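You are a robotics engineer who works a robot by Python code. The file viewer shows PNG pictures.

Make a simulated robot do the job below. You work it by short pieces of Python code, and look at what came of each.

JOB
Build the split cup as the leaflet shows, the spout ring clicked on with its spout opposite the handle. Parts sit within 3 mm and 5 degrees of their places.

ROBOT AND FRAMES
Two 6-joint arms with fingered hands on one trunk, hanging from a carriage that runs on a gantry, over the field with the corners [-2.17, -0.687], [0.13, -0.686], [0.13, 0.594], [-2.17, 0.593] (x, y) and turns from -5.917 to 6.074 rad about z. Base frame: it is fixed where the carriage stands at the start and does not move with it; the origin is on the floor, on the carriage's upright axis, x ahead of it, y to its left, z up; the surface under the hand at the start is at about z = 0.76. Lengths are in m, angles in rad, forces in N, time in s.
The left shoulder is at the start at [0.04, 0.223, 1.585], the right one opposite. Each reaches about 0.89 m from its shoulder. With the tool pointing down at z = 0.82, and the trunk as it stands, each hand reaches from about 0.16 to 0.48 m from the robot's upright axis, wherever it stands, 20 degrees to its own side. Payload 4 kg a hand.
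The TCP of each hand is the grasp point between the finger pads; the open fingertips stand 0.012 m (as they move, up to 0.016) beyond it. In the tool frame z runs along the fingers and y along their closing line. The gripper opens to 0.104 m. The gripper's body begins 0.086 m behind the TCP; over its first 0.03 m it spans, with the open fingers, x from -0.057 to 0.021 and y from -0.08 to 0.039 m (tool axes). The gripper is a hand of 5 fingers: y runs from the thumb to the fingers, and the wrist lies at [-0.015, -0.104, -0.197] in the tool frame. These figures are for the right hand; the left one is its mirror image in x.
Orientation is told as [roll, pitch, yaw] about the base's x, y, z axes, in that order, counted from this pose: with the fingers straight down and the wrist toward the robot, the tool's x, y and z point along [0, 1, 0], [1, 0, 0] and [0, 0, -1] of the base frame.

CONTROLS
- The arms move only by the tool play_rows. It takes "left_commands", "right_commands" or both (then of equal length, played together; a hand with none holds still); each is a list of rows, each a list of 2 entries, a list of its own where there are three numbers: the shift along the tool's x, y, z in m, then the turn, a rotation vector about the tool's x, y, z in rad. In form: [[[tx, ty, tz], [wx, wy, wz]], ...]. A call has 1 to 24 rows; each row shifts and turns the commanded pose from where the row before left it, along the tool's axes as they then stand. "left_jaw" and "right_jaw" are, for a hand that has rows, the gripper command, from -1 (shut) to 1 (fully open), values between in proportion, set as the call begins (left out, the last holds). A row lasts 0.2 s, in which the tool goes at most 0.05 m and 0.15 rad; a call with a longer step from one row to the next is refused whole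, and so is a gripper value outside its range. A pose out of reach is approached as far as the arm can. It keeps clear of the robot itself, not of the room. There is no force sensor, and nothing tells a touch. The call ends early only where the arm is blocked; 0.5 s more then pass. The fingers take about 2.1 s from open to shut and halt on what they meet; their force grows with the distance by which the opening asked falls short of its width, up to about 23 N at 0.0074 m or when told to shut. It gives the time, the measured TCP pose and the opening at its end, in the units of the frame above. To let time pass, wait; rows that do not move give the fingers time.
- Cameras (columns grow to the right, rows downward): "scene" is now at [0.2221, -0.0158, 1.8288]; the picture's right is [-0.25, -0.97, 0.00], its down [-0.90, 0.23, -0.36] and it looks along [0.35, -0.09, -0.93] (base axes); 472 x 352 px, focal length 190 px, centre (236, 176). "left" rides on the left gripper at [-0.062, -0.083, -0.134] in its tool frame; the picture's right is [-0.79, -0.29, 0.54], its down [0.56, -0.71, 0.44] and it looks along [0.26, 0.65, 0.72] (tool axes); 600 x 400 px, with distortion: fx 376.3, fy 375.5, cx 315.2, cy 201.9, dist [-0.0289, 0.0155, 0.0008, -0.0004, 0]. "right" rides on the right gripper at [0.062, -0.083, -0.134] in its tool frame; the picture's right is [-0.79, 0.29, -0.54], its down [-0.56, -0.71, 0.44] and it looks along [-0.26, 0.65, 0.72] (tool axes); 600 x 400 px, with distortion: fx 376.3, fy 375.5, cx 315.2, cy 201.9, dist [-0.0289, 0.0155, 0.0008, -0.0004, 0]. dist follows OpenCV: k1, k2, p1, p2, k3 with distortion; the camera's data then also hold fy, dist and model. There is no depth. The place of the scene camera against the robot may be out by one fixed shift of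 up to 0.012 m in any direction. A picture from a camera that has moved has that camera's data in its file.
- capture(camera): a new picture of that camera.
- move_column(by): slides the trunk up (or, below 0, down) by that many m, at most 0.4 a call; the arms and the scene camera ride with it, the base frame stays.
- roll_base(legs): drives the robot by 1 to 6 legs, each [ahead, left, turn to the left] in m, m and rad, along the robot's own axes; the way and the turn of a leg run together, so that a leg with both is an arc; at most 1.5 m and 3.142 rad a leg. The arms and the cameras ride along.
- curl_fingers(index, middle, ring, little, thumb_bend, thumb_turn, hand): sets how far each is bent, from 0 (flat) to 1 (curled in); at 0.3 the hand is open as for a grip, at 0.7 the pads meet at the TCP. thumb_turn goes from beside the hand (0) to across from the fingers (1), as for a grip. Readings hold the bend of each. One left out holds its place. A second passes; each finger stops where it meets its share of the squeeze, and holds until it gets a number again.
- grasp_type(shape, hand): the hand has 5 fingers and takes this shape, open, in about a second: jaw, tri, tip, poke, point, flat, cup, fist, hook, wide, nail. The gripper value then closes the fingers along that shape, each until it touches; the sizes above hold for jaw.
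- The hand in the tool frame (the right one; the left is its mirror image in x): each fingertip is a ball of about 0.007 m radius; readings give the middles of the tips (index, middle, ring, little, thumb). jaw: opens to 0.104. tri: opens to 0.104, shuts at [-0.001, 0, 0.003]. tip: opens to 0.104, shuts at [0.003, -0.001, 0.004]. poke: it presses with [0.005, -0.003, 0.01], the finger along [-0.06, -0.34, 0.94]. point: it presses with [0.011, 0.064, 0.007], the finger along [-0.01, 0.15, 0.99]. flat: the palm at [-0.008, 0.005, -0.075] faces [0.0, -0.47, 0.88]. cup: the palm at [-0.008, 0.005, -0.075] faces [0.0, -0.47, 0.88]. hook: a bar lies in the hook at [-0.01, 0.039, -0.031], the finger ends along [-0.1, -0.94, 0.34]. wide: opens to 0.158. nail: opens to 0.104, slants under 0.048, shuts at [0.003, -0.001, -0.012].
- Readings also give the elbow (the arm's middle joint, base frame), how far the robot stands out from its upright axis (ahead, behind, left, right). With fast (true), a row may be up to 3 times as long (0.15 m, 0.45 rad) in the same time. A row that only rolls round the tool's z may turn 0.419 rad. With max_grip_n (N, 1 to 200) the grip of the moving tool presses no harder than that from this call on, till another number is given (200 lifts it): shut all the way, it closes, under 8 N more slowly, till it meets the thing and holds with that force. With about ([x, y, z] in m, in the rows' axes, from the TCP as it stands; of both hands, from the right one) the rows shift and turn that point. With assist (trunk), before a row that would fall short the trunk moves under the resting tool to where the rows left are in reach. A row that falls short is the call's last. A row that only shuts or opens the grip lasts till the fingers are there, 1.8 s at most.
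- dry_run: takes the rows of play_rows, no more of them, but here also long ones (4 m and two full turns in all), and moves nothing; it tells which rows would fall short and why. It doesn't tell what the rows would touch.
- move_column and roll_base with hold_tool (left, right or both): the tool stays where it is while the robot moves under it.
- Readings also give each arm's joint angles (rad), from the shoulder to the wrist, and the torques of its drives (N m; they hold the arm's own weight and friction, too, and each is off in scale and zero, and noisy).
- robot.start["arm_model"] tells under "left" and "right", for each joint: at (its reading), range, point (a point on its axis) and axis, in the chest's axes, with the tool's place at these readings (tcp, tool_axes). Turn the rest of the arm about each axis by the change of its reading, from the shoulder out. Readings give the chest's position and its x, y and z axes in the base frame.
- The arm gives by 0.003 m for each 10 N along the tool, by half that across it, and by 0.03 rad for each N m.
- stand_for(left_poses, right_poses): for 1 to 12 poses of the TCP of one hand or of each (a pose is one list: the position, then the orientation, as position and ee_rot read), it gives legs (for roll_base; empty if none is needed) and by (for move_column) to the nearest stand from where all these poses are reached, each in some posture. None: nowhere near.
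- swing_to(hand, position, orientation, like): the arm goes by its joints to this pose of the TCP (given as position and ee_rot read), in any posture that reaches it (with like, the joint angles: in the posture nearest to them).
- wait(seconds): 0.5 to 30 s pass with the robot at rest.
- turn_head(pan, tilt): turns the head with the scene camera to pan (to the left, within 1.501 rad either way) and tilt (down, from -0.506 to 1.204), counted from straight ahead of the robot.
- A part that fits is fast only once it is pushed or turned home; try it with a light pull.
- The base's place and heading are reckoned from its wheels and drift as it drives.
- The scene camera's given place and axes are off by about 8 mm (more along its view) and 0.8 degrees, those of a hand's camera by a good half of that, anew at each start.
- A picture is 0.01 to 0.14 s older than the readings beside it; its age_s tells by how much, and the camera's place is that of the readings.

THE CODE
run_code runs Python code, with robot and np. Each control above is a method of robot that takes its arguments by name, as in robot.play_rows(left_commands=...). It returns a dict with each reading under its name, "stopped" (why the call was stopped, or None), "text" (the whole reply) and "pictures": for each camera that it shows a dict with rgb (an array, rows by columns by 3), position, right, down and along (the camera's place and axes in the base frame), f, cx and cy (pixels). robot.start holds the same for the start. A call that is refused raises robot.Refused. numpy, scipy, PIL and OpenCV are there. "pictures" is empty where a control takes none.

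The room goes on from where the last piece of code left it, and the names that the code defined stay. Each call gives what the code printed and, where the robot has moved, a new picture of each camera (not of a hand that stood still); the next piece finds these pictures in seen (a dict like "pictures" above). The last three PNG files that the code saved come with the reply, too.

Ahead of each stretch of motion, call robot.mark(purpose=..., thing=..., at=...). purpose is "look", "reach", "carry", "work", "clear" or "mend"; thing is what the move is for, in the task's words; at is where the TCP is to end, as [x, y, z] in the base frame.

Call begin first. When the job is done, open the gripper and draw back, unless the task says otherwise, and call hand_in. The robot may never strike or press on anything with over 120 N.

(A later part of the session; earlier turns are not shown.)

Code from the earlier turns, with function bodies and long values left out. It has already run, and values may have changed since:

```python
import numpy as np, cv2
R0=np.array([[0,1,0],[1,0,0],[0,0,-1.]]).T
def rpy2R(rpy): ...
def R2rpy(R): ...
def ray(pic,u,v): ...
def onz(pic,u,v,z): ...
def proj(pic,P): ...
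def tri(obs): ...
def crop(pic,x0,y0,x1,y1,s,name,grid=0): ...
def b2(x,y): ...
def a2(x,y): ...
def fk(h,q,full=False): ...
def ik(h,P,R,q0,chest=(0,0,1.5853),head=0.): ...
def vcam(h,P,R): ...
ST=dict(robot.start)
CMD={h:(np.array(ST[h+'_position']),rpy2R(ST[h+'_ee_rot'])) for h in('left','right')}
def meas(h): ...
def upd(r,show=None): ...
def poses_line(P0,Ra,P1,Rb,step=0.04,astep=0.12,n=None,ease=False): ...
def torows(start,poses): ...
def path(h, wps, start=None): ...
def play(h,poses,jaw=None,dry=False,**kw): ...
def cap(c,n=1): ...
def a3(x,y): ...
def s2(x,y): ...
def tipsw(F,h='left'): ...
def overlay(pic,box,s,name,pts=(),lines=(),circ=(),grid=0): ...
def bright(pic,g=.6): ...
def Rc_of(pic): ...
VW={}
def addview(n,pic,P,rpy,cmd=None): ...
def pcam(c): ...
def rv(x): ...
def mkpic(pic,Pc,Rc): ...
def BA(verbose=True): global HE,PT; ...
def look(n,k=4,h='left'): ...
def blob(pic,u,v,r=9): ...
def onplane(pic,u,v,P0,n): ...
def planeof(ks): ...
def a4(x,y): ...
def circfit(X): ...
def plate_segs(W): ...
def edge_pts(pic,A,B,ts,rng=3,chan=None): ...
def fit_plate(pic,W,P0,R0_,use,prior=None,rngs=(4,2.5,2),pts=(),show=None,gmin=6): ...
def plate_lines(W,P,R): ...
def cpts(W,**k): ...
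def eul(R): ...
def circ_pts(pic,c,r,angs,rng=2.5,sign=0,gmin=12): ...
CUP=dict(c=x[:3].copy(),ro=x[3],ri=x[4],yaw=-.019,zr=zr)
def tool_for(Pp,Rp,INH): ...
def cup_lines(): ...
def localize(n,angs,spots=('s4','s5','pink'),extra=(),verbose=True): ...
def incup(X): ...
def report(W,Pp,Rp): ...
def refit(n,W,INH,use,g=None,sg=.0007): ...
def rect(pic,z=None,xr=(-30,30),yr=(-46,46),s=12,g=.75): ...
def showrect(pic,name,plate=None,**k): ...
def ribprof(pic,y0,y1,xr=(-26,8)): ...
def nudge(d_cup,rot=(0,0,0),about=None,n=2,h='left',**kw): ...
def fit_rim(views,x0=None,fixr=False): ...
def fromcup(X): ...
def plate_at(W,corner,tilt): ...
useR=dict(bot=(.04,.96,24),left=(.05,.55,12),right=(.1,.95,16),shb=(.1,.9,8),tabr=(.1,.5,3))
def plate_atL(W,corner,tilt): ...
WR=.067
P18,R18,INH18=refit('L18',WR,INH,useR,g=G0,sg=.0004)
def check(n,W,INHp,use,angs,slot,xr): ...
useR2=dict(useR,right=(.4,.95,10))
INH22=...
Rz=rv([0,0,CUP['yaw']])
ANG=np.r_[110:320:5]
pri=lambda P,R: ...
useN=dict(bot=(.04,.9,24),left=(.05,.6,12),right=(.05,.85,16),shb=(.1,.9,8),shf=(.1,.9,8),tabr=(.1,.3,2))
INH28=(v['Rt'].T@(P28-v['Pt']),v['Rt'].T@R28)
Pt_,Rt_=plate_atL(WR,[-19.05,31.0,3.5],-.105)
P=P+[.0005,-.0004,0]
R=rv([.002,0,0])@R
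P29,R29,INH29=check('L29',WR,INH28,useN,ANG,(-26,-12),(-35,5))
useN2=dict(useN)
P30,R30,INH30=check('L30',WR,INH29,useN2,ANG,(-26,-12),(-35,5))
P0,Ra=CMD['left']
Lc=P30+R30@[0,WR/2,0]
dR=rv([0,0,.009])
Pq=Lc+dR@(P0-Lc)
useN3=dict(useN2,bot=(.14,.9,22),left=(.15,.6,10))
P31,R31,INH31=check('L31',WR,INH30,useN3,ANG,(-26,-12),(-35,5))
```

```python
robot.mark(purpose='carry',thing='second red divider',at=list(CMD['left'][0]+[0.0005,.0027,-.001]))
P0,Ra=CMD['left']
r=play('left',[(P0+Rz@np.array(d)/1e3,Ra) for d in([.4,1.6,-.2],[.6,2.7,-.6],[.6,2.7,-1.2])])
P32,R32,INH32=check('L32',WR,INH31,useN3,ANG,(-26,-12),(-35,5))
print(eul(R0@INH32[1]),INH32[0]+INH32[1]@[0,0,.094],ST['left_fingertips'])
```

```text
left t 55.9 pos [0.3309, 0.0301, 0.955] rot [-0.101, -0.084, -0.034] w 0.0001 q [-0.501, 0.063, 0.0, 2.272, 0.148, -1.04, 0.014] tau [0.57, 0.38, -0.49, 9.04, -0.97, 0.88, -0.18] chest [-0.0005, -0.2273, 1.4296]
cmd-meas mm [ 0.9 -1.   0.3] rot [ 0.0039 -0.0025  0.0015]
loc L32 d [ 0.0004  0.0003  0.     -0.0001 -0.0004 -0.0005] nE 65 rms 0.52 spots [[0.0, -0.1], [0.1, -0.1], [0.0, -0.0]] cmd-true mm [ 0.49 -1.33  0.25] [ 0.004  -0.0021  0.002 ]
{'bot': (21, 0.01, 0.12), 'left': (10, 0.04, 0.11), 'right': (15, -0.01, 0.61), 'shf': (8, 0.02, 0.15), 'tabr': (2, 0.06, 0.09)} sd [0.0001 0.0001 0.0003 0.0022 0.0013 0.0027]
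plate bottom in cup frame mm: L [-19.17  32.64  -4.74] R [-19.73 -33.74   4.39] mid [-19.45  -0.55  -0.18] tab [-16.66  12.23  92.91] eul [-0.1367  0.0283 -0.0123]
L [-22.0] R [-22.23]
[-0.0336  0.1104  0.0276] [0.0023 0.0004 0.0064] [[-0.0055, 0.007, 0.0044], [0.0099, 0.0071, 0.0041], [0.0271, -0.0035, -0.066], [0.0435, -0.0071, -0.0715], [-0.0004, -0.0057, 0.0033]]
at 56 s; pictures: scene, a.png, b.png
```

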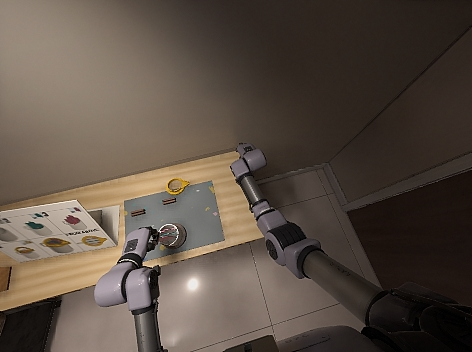

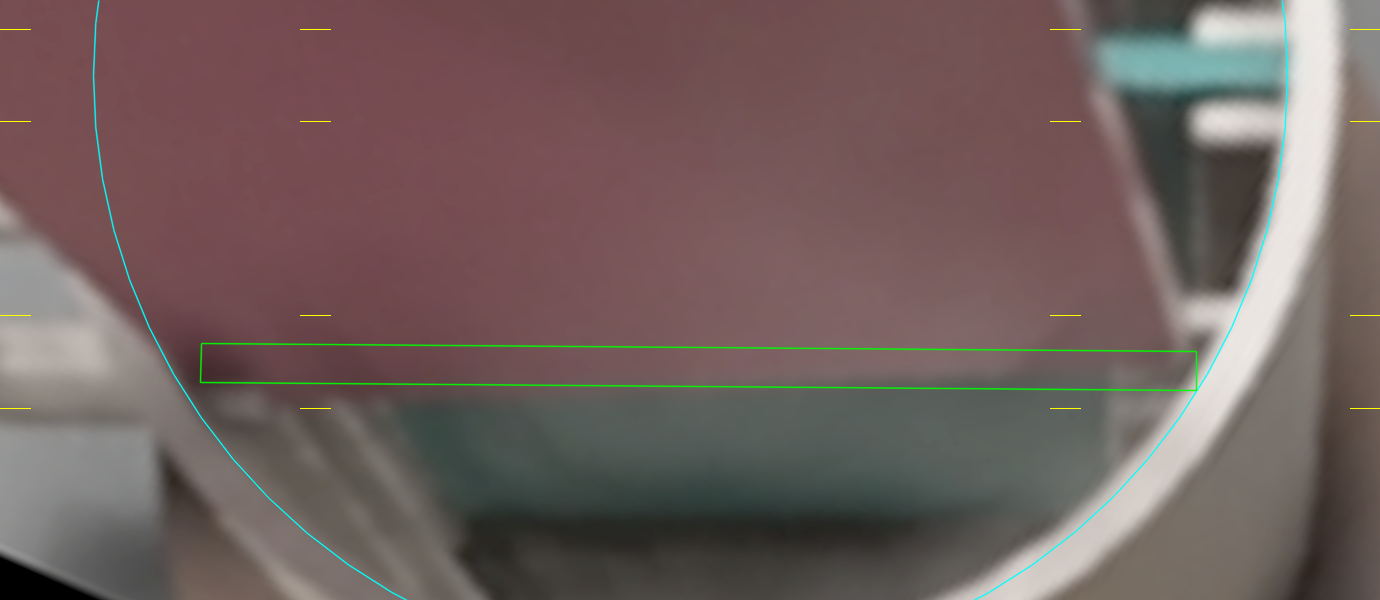

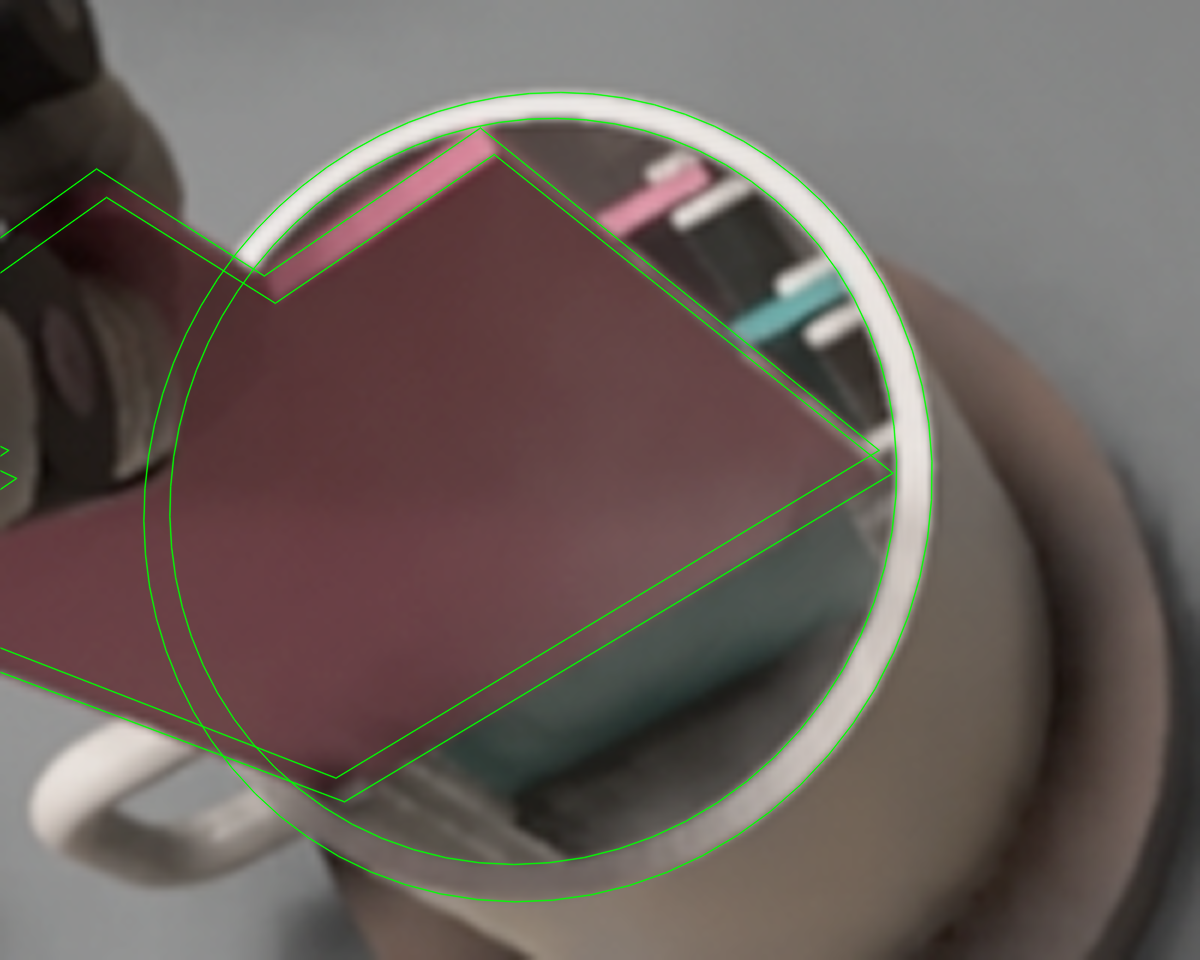

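```python
for n,I,u in (('L18',INH18,useR),('L22',INH22,useR2),('L28',INH28,useN),('L30',INH30,useN2),('L31',INH31,useN3),('L32',INH32,useN3)):
    _,_,J=refit(n,WR,I,u,sg=.02);print(n,'grip',J[0]+J[1]@[0,0,.094],'was',I[0]+I[1]@[0,0,.094])
crop(bright(VW['L32']['cal'],.7),425,290,480,345,16,'a.png',grid=5)
crop(bright(VW['L32']['cal'],.7),335,345,400,395,16,'b.png',grid=5)
```

```text
{'bot': (24, -0.02, 0.04), 'left': (12, -0.09, 0.52), 'right': (16, 0.02, 0.7), 'shb': (8, -0.01, 0.05), 'tabr': (3, -0.05, 0.06)} sd [0.0002 0.0002 0.0005 0.0018 0.0017 0.0026]
plate bottom in cup frame mm: L [76.77 32.05 33.  ] R [ 75.87 -34.79  28.43] mid [76.32 -1.37 30.71] tab [ 77.19  -7.79 124.49] eul [ 0.0682  0.0102 -0.0127]
L18 grip [ 0.0025 -0.0016  0.0078] was [ 0.0025 -0.0016  0.0077]
{'bot': (22, -0.01, 0.12), 'left': (11, -0.0, 0.1), 'right': (10, 0.01, 0.23), 'shb': (8, 0.01, 0.11), 'tabr': (3, 0.08, 0.04)} sd [0.0002 0.0002 0.0006 0.0022 0.0017 0.003 ]
plate bottom in cup frame mm: L [18.01 32.15 -0.22] R [ 17.72 -34.46   6.97] mid [17.87 -1.16  3.38] tab [18.28  8.93 96.83] eul [-0.1076  0.004  -0.0047]
L22 grip [ 0.0019 -0.0026  0.0057] was [ 0.0022 -0.0019  0.0071]
{'bot': (23, 0.01, 0.1), 'left': (11, -0.05, 0.26), 'right': (13, 0.11, 0.9), 'shb': (7, -0.16, 0.22), 'shf': (8, 0.21, 0.1), 'tabr': (2, 0.03, 0.15)} sd [0.0002 0.0001 0.0006 0.0025 0.0016 0.003 ]
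plate bottom in cup frame mm: L [-21.56  29.73  14.66] R [-26.04 -36.64  22.62] mid [-23.8   -3.46  18.64] tab [-20.83   7.53 111.95] eul [-0.1191  0.0235 -0.0702]
L28 grip [ 0.0023 -0.0001  0.0052] was [0.0026 0.0004 0.0062]
{'bot': (23, 0.04, 0.38), 'left': (11, -0.01, 0.38), 'right': (16, -0.05, 0.74), 'shf': (8, 0.06, 0.12), 'tabr': (2, -0.23, 0.01)} sd [0.0002 0.0001 0.0006 0.0025 0.0017 0.0034]
plate bottom in cup frame mm: L [-19.1   31.65   1.13] R [-19.93 -34.89   8.92] mid [-19.51  -1.62   5.02] tab [-19.05   9.31  98.38] eul [-0.1166  0.0034 -0.0129]
L30 grip [0.0026 0.0003 0.0061] was [0.0026 0.0004 0.0063]
{'bot': (22, 0.01, 0.11), 'left': (10, -0.05, 0.39), 'right': (14, -0.03, 0.66), 'shf': (8, 0.04, 0.14), 'tabr': (2, 0.01, 0.16)} sd [0.0002 0.0001 0.0006 0.0024 0.0017 0.0033]
plate bottom in cup frame mm: L [-19.34  31.02  -2.4 ] R [-19.88 -35.46   5.86] mid [-19.61  -2.22   1.73] tab [-18.79   9.37  95.01] eul [-0.1237  0.0076 -0.0092]
L31 grip [0.0022 0.0002 0.0059] was [0.0023 0.0004 0.0064]
{'bot': (21, -0.0, 0.12), 'left': (10, -0.02, 0.11), 'right': (15, 0.02, 0.61), 'shf': (8, 0.02, 0.14), 'tabr': (2, -0.01, 0.1)} sd [0.0002 0.0001 0.0006 0.0023 0.0017 0.0035]
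plate bottom in cup frame mm: L [-19.28  32.58  -4.26] R [-19.98 -33.79   4.86] mid [-19.63  -0.6    0.3 ] tab [-16.91  12.16  93.39] eul [-0.1366  0.0272 -0.0143]
L32 grip [0.0022 0.0002 0.0059] was [0.0023 0.0004 0.0064]
at 56 s; pictures: a.png, b.png
```

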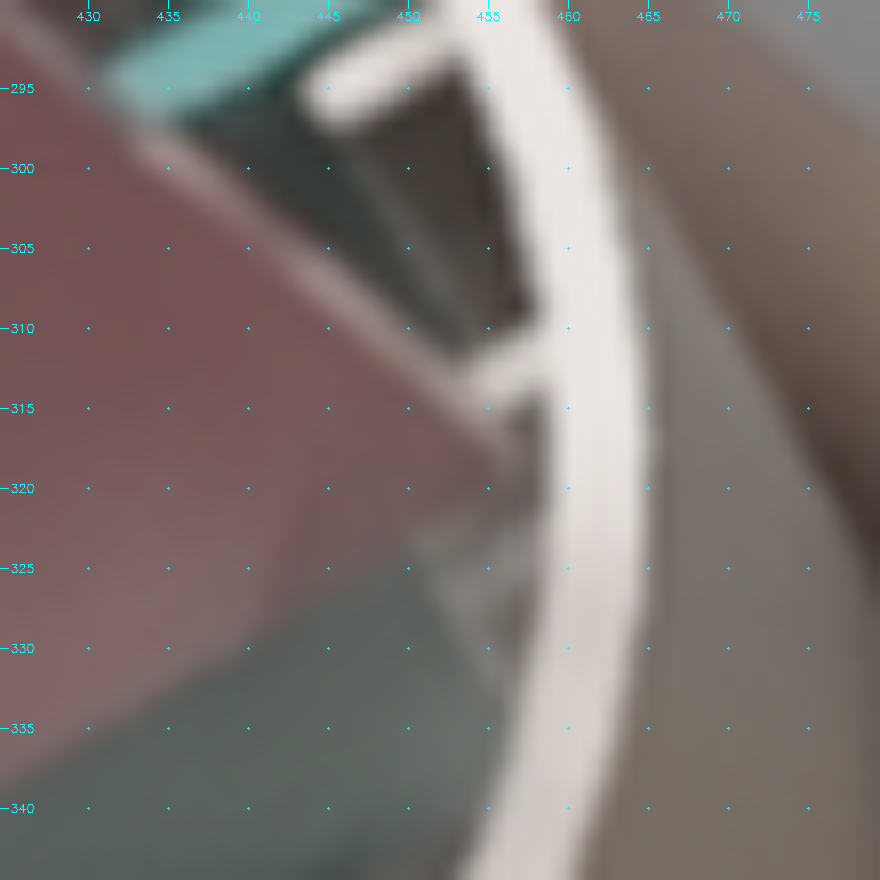

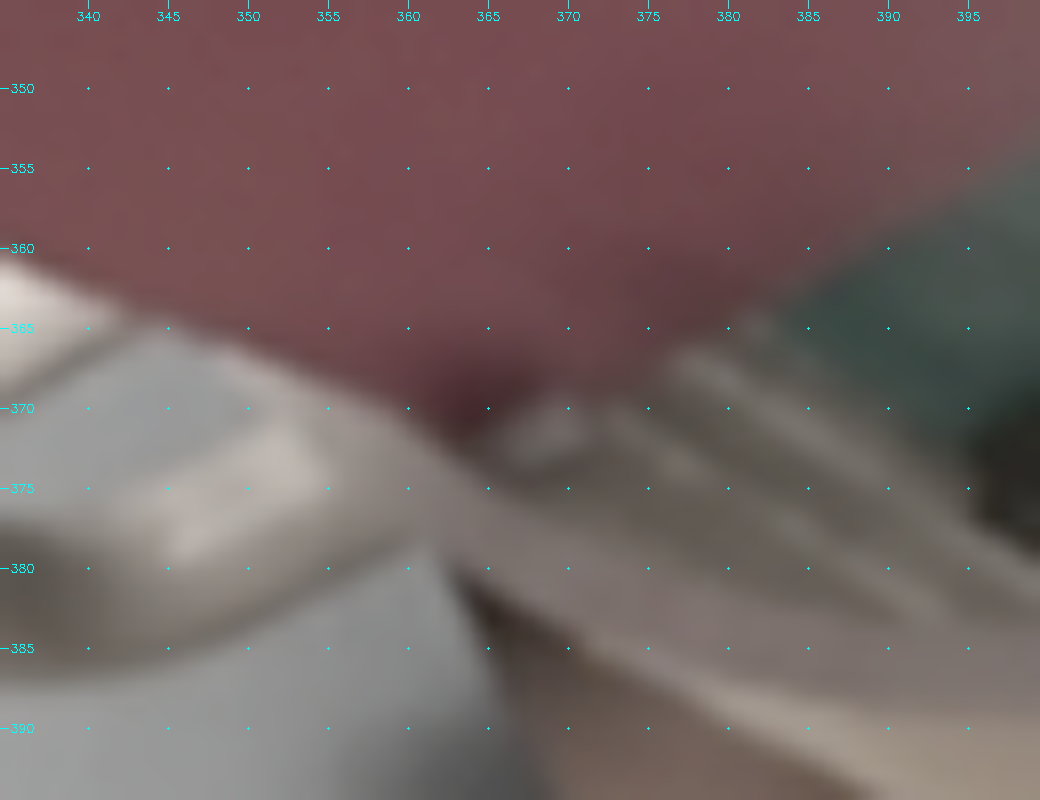

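```python
P0,Ra=CMD['left'];Lc=P32+R32@[0,WR/2,0]
dR=rv([0,0,.017]);Pq=Lc+dR@(P0-Lc)+Rz@[-.0004,.0003,0]
robot.mark(purpose='carry',thing='second red divider',at=list(Pq-[0,0,.0028]))
r=play('left',[(Pq,dR@Ra),(Pq-[0,0,.001],dR@Ra),(Pq-[0,0,.0028],dR@Ra)])
P33,R33,INH33=check('L33',WR,INH32,dict(useN3,bot=(.2,.9,20),left=(.25,.6,10)),ANG,(-26,-12),(-35,5))
print(eul(R0@INH33[1]))
```

```text
left t 56.8 pos [0.3326, 0.0307, 0.9514] rot [-0.102, -0.085, -0.018] w 0.0001 q [-0.501, 0.049, 0.0, 2.262, 0.131, -1.028, 0.023] tau [-0.37, 0.15, -0.67, 8.72, -0.95, 0.99, -0.2] chest [-0.0005, -0.2273, 1.4296]
cmd-meas mm [-0.8 -1.3  1.1] rot [ 0.005  -0.0014  0.0026]
loc L33 d [-0.0011  0.      0.0003  0.0004 -0.0001  0.0006] nE 66 rms 0.7 spots [[-0.1, -0.0], [-0.0, 0.0], [-0.1, 0.1]] cmd-true mm [ 0.23 -1.29  0.76] [ 0.0046 -0.0014  0.002 ]
{'bot': (19, -0.0, 0.07), 'left': (10, 0.0, 0.12), 'right': (15, -0.04, 0.66), 'shf': (8, 0.01, 0.17), 'tabr': (2, -0.0, 0.3)} sd [0.0001 0.0001 0.0003 0.0026 0.0013 0.0027]
plate bottom in cup frame mm: L [-19.2   32.18  -8.26] R [-18.68 -34.13   1.27] mid [-18.94  -0.97  -3.49] tab [-16.39  12.42  89.51] eul [-0.1429  0.028   0.0039]
L [] R [-22.17]
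[-0.0393  0.1109  0.0269]
at 57 s; pictures: scene, left, a.png, b.png
```

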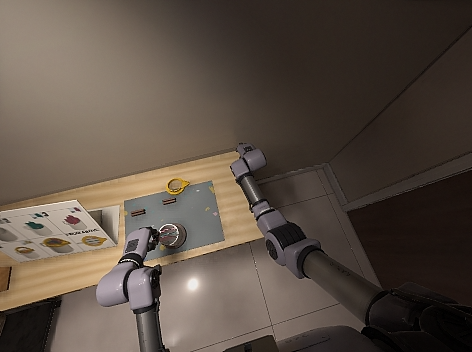

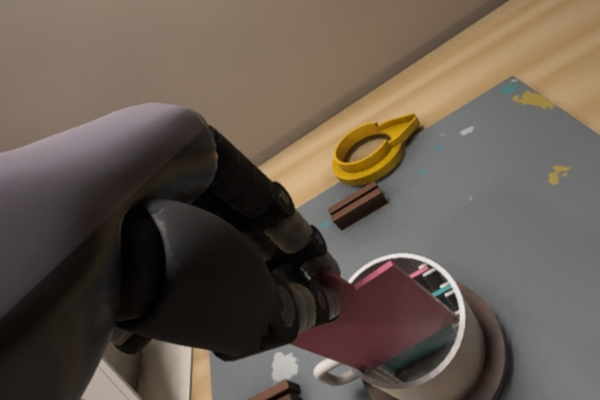

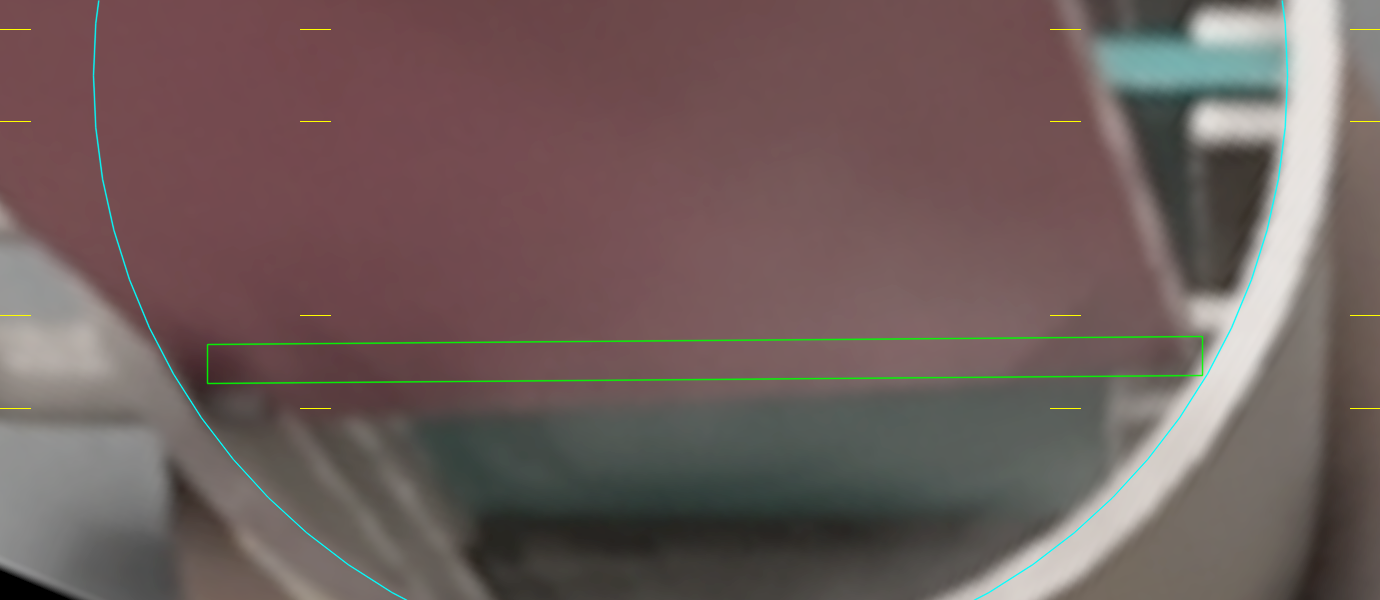

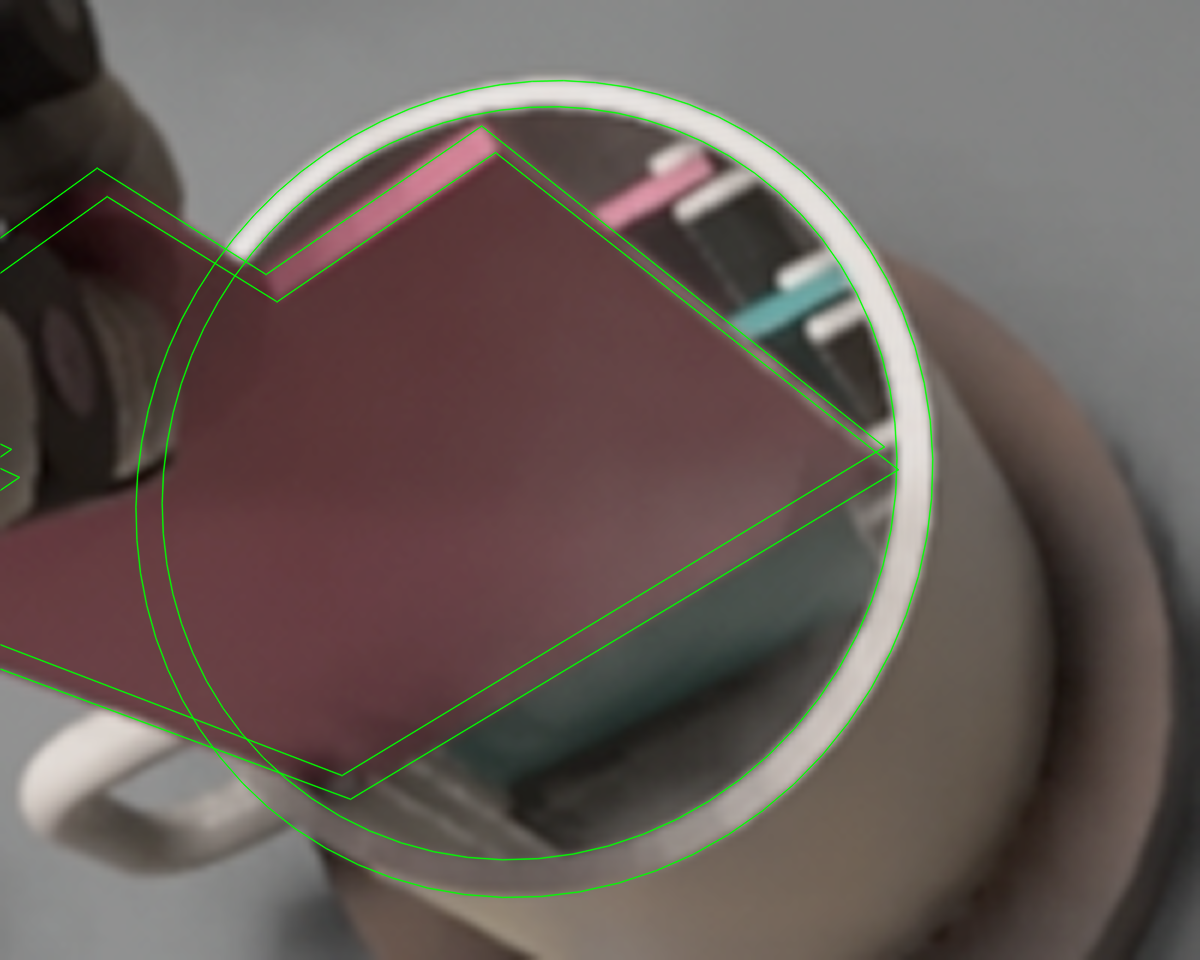

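```python
P0,Ra=CMD['left'];Lc=P33+R33@[0,WR/2,0]
def about(Pq,Rq,c,rot,d): 
    dR=rv(Rz@np.array(rot,float));return c+dR@(Pq-c)+Rz@np.array(d)/1e3,dR@Rq
ps=[about(P0,Ra,Lc,(.012,0,-.006),(0,.1,0)),about(P0,Ra,Lc,(.03,0,-.007),(0,.3,-.2)),about(P0,Ra,Lc,(.048,0,-.007),(0,.5,-.6)),about(P0,Ra,Lc,(.065,0,-.007),(0,.6,-1))]
robot.mark(purpose='carry',thing='second red divider',at=list(ps[-1][0]))
r=play('left',ps)
P34,R34,INH34=check('L34',WR,INH33,dict(useN3,bot=(.2,.85,20),left=(.25,.6,10),right=(.05,.8,14)),ANG,(-26,-12),(-35,5))
print(eul(R0@INH34[1]))
```

```text
left t 58.1 pos [0.3309, 0.0255, 0.95] rot [-0.036, -0.082, -0.031] w 0.0001 q [-0.492, -0.051, 0.0, 2.255, 0.04, -1.04, -0.072] tau [0.57, -0.23, -0.36, 8.81, -0.86, 0.85, -0.1] chest [-0.0005, -0.2272, 1.4296]
cmd-meas mm [ 0.7 -2.3 -0.2] rot [ 0.0041 -0.0034  0.0029]
loc L34 d [-0.0008 -0.0008 -0.0004  0.0001 -0.0005  0.0014] nE 59 rms 0.81 spots [[-0.1, 0.0], [-0.1, -0.0], [-0.1, -0.0]] cmd-true mm [ 1.51 -1.41  0.17] [ 0.004  -0.0029  0.0015]
{'bot': (18, -0.03, 0.2), 'left': (10, -0.0, 0.07), 'right': (11, -0.07, 0.24), 'shf': (7, 0.05, 0.19), 'tabr': (2, 0.31, 0.09)} sd [0.0001 0.0001 0.0003 0.0026 0.0014 0.003 ]
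plate bottom in cup frame mm: L [-19.17  32.9   -8.72] R [-19.44 -33.9   -3.59] mid [-19.3   -0.5   -6.16] tab [-17.77   6.7   87.55] eul [-0.0767  0.0159 -0.0053]
L [-21.9] R []
[-0.0391  0.0977  0.0219]
at 58 s; pictures: scene, left, a.png, b.png
```

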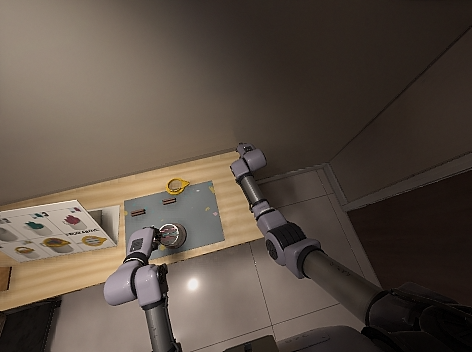

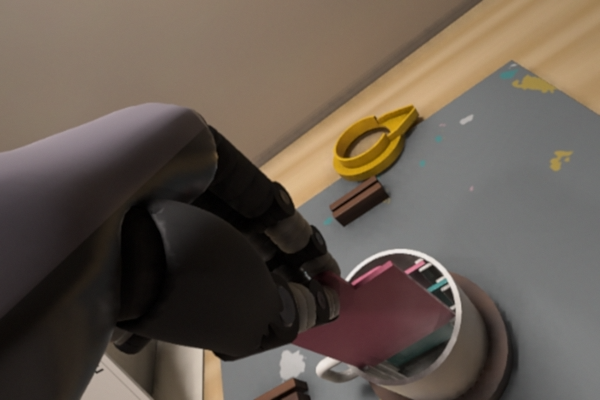

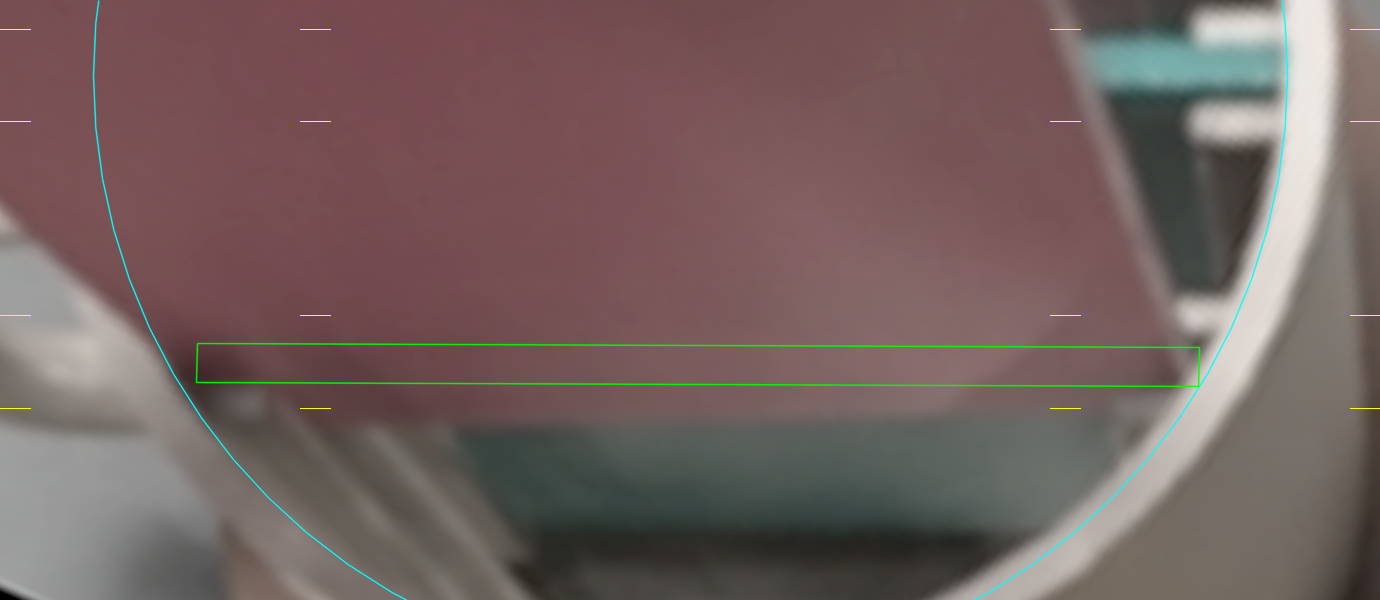

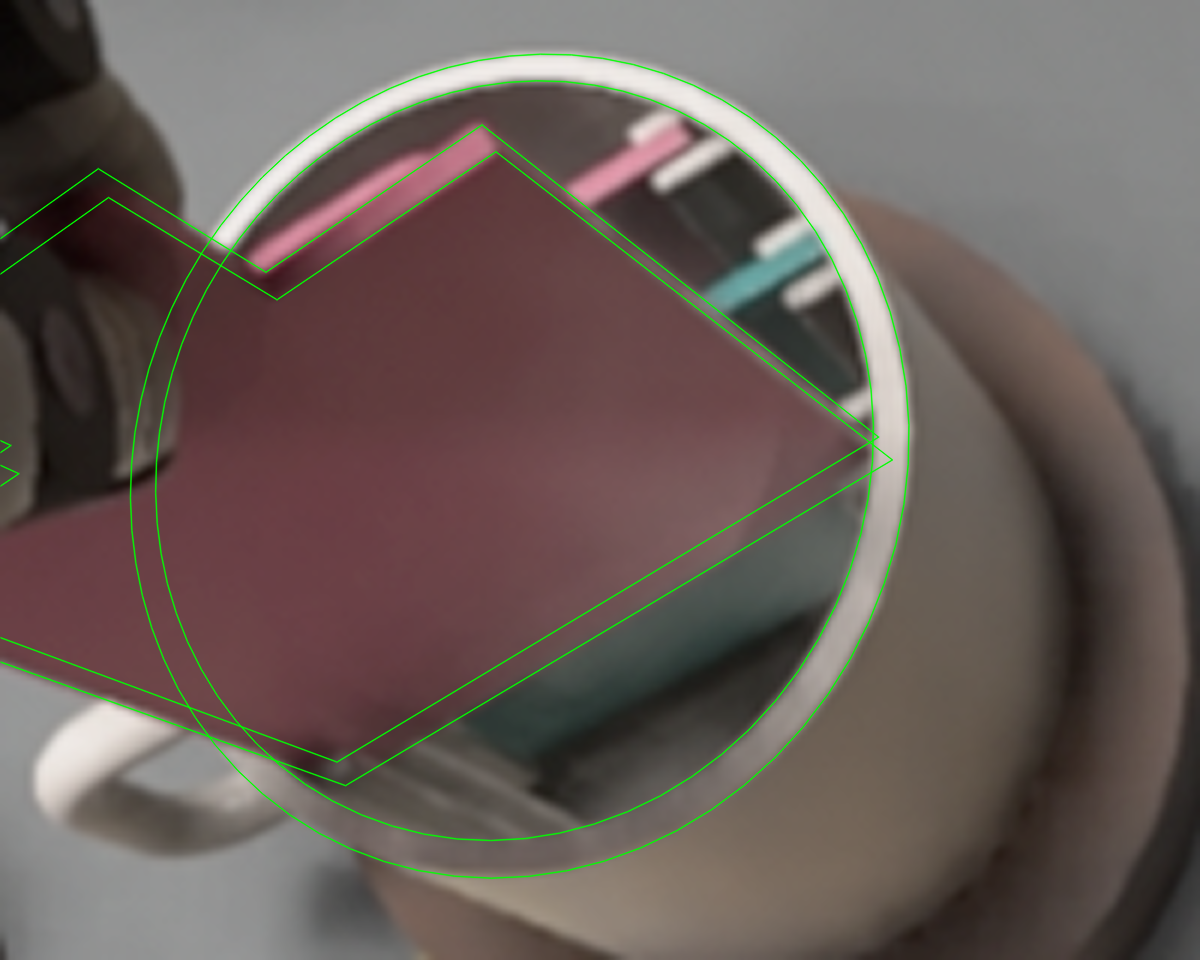

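```python
P0,Ra=CMD['left']
dz=(P34[2]-.7738-.0095)*1e3
for roll in(.074,.06,.045,.03):
    Pa,Rb=about(P0,Ra,P34,(roll,-.012,.003),(0,.5-(.074-roll)*100,0))
    ps=poses_line(P0,Ra,Pa-[0,0,.009],Rb,n=4)+poses_line(Pa-[0,0,.009],Rb,Pa-[0,0,dz/1e3-.006],Rb,n=6)+poses_line(Pa-[0,0,dz/1e3-.006],Rb,Pa-[0,0,dz/1e3],Rb,n=1)
    r=play('left',ps,dry=True)
    if 'every row' in r['text']: break
print(roll,Pa-P0,dz)
assert 'every row' in r['text']
robot.mark(purpose='carry',thing='second red divider',at=list(ps[-1][0]))
r=play('left',ps)
look('L35');C35=localize('L35',[]);v=VW['L35']
fit_rim([(C35,np.r_[130:340:5])],fixr=True)
Pp,Rp=v['Pt']+v['Rt']@INH34[0],v['Rt']@INH34[1];report(WR,Pp,Rp)
overlay(bright(C35,.8),(250,190,470,400),6,'a.png',lines=plate_lines(WR,Pp,Rp)+cup_lines())
```

```text
every row is in reach
left fingertips at the last pose, as now bent (base frame): [[0.337, 0.011, 0.88], [0.337, 0.027, 0.88], [0.32, 0.041, 0.95], [0.317, 0.057, 0.955], [0.324, 0.017, 0.88]]
0.074 [-0.0012 -0.0069  0.    ] 66.14343382282446
left t 60.6 pos [0.33, 0.019, 0.8834] rot [0.041, -0.1, -0.032] w 0.0001 q [-0.494, -0.131, 0.0, 2.025, -0.072, -0.782, -0.126] tau [0.37, -1.76, -0.64, 8.86, -1.04, 1.02, -0.14] chest [-0.0005, -0.2273, 1.4296]
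cmd-meas mm [ 0.3 -2.7  0.3] rot [ 0.002   0.0044 -0.    ]
loc L35 d [-0.0001 -0.0005 -0.0002  0.0002  0.0006 -0.0001] nE 0 rms 0.52 spots [[0.1, -0.0], [0.0, 0.1], [-0.0, 0.0]] cmd-true mm [ 0.45 -2.14  0.44] [0.0018 0.0038 0.0001]
rim [0.3495 0.0202 0.859  0.0431 0.0398] 61 0.17030233689998306
plate bottom in cup frame mm: L [-17.55  34.46 -72.66] R [-17.56 -32.54 -72.64] mid [-17.55   0.96 -72.65] tab [-17.8    1.    21.35] eul [-0.0004 -0.0027 -0.0002]
at 61 s; pictures: scene, left, a.png
```

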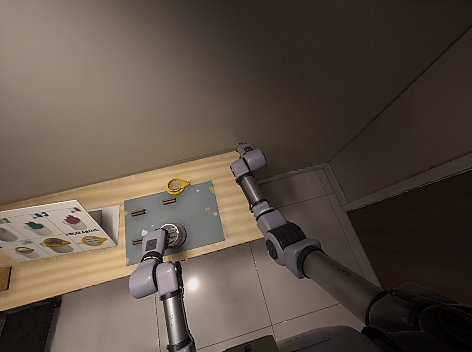

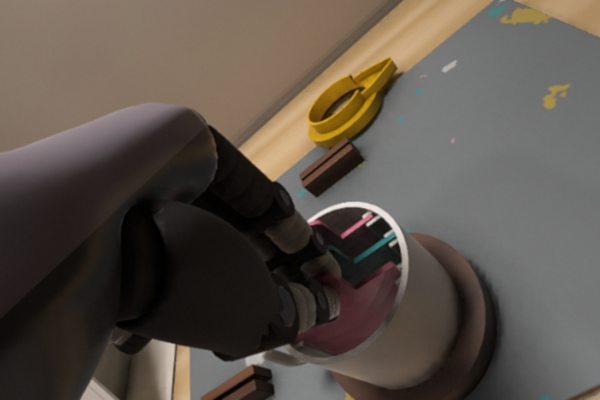

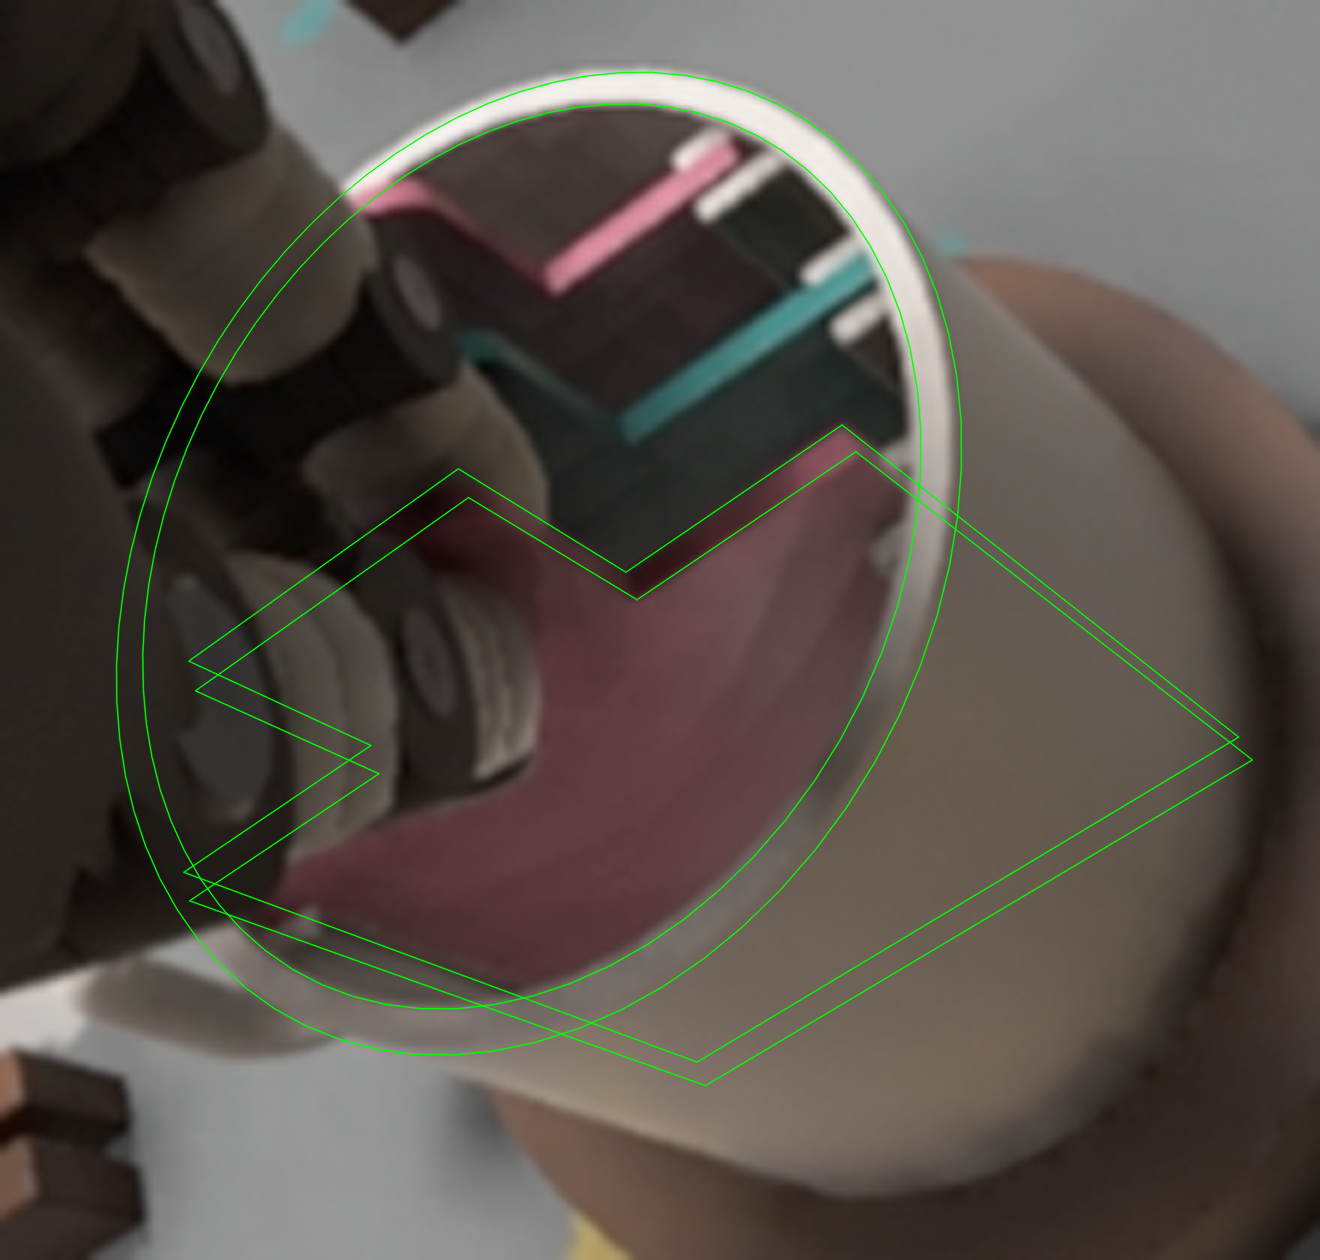

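```python
P0,Ra=CMD['left'];P0=P0+[-.0008,0,-.001]
robot.mark(purpose='clear',thing='second red divider',at=list(P0+[0,0,.032]))
r=play('left',[(P0,Ra)]*3,jaw=-.82)
print(ST['left_fingertips'])
ps=path('left',[(P0+[0,0,.010],Ra,.01),(P0+[0,.002,.032],rv([-.03,0,0])@Ra,.023)])
r=play('left',ps)
look('L36');C36=localize('L36',[])
x=fit_rim([(C36,np.r_[130:360:5])],fixr=True)
CUP['c'][:2]=x[:2]
crop(bright(C36,.8),280,200,480,400,6,'a.png')
showrect(C36,'b.png',s=15)
```

```text
left t 61.7 pos [0.3293, 0.0171, 0.8819] rot [0.044, -0.101, -0.03] w 0.011 q [-0.499, -0.134, 0.0, 2.028, -0.073, -0.78, -0.129] tau [-0.46, -1.8, -0.69, 8.83, -0.9, 0.88, -0.14] chest [-0.0006, -0.2273, 1.4296]
cmd-meas mm [ 0.2 -0.8  0.8] rot [-0.001   0.0055 -0.0023]
[[-0.0069, 0.0116, 0.0043], [0.0102, 0.0117, 0.003], [0.0272, -0.0048, -0.0635], [0.0423, -0.0079, -0.0682], [-0.0007, -0.013, 0.0025]]
left t 62.8 pos [0.3283, 0.0179, 0.9147] rot [0.013, -0.097, -0.027] w 0.0082 q [-0.506, -0.122, 0.0, 2.143, -0.035, -0.894, -0.127] tau [0.13, -0.89, -0.46, 8.51, -0.87, 0.84, -0.08] chest [-0.0005, -0.2274, 1.4296]
cmd-meas mm [ 1.2  0.4 -0. ] rot [-0.0003  0.0006 -0.0023]
loc L36 d [-0.0006  0.0007 -0.0004  0.0005  0.0005 -0.    ] nE 0 rms 0.57 spots [[0.0, -0.0], [0.1, 0.0], [-0.1, 0.2]] cmd-true mm [ 1.79 -0.32  0.34] [-0.0008  0.     -0.0023]
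rim [0.35   0.0204 0.8587 0.0431 0.0398] 72 0.26436024950139797
at 63 s; pictures: scene, left, a.png, b.png
```

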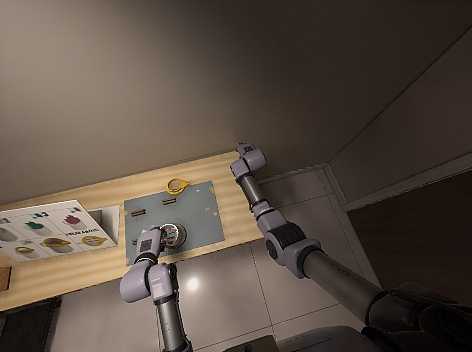

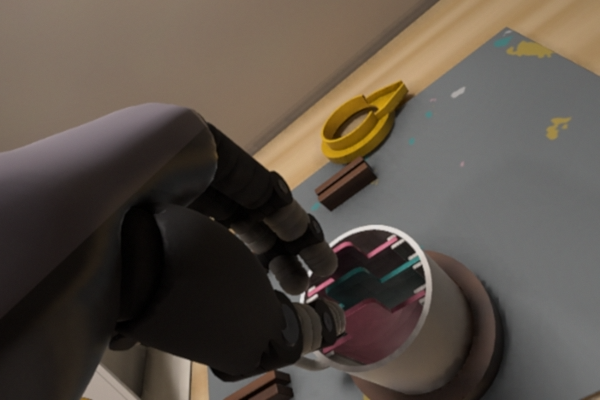

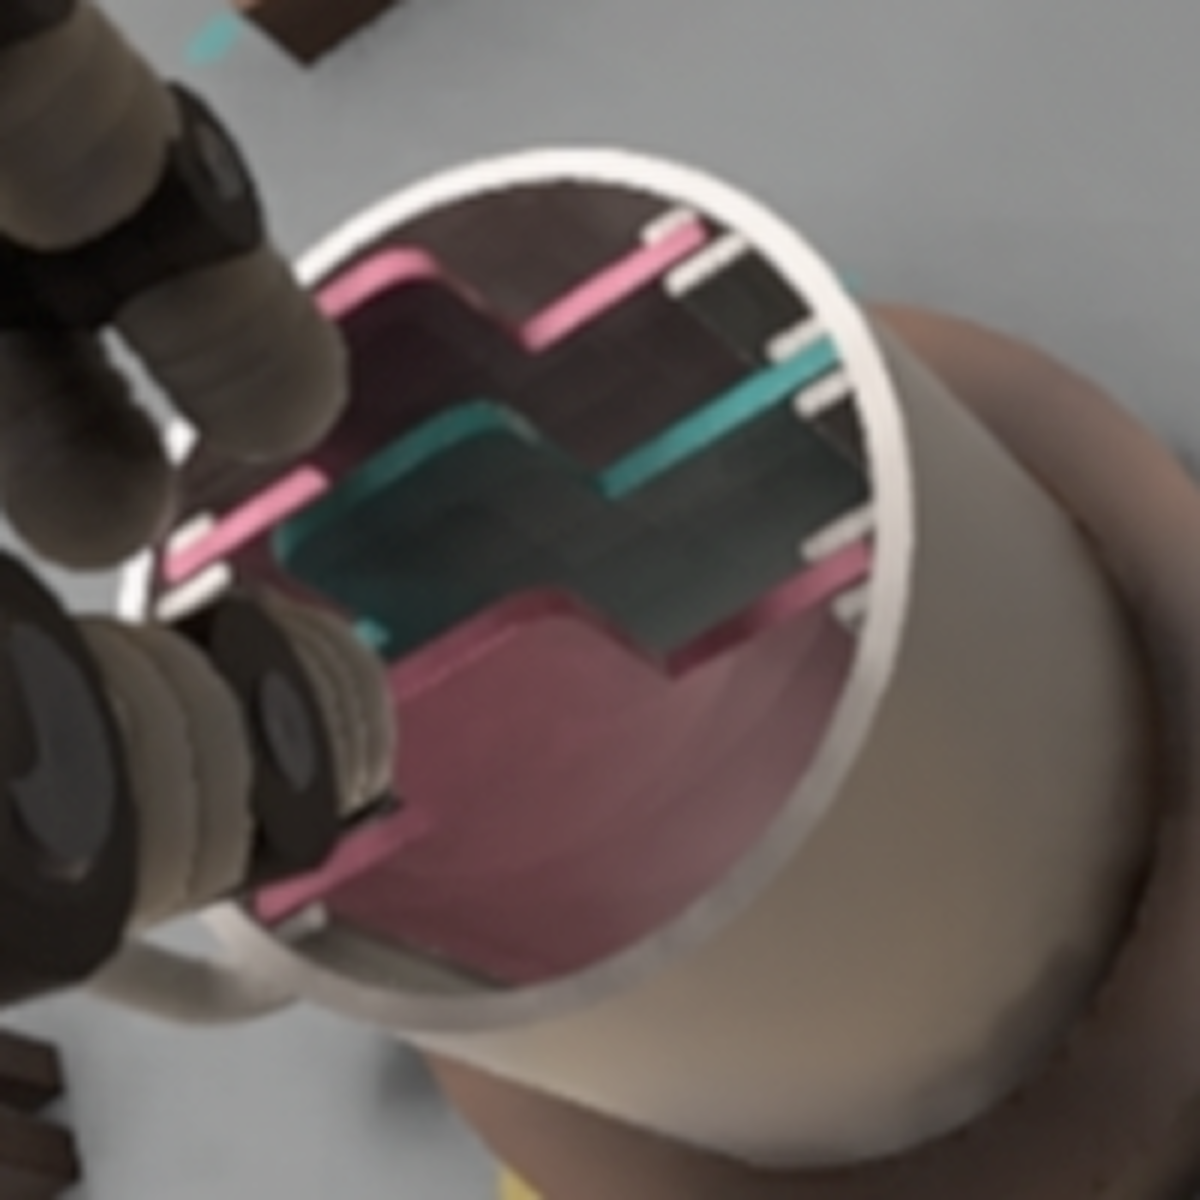

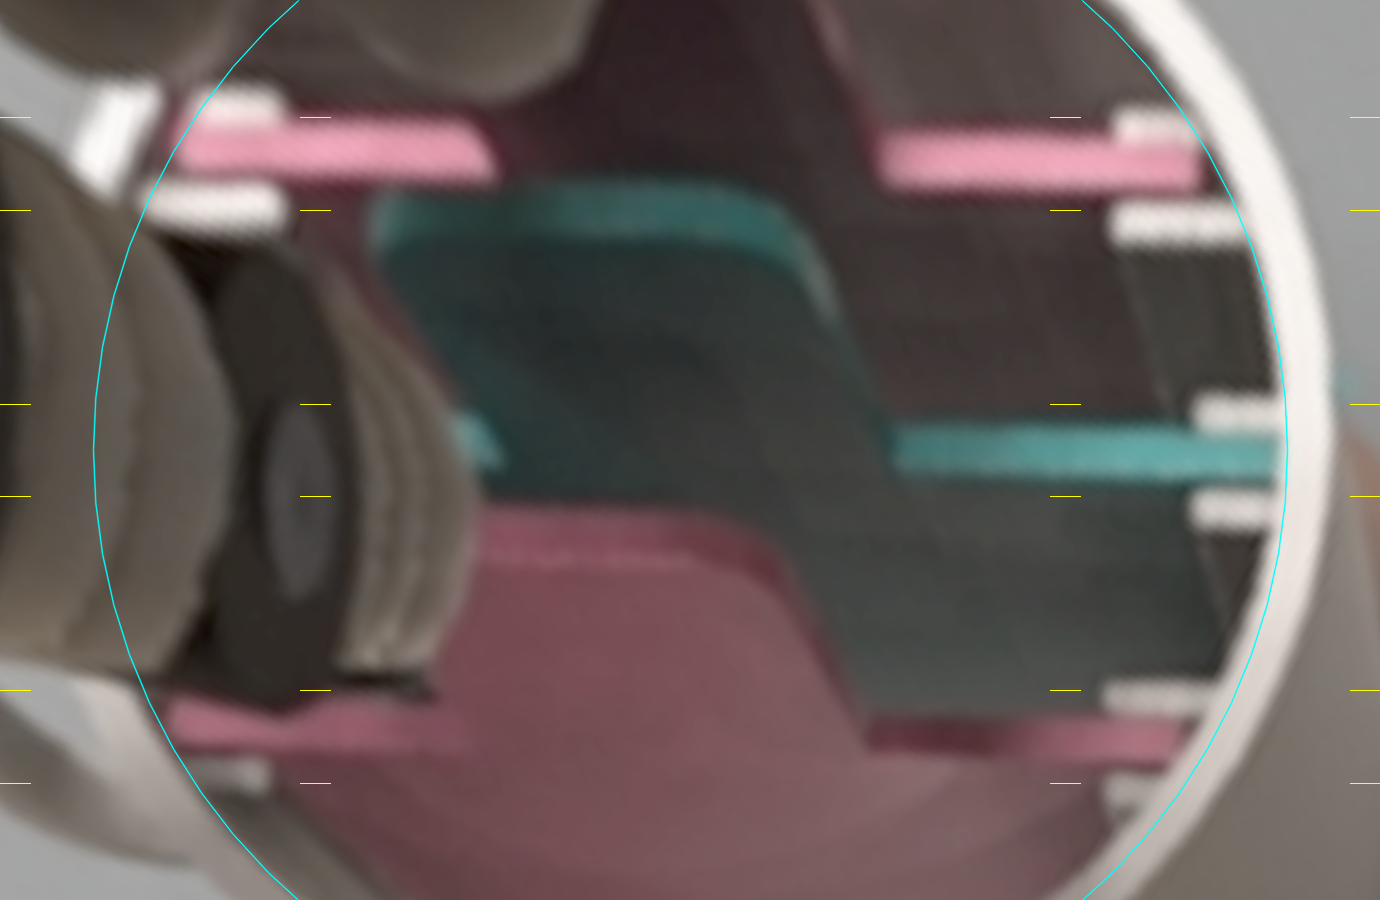

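```python
CUP['yaw']=-.026;Rz=rv([0,0,CUP['yaw']])
print('Lf',ribprof(C36,29,31,xr=(13,18)),'Rf',ribprof(C36,-31,-29,xr=(13,18)))
crop(VW['L16']['cal'],325,145,495,300,8,'a.png',grid=10)
crop(VW['L18']['cal'],360,150,475,260,11,'b.png',grid=10)
crop(VW['L24']['cal'],290,62,410,180,10,'c.png',grid=10)
```

```text
Lf [15.92] Rf [15.88]
at 63 s; pictures: a.png, b.png, c.png
```

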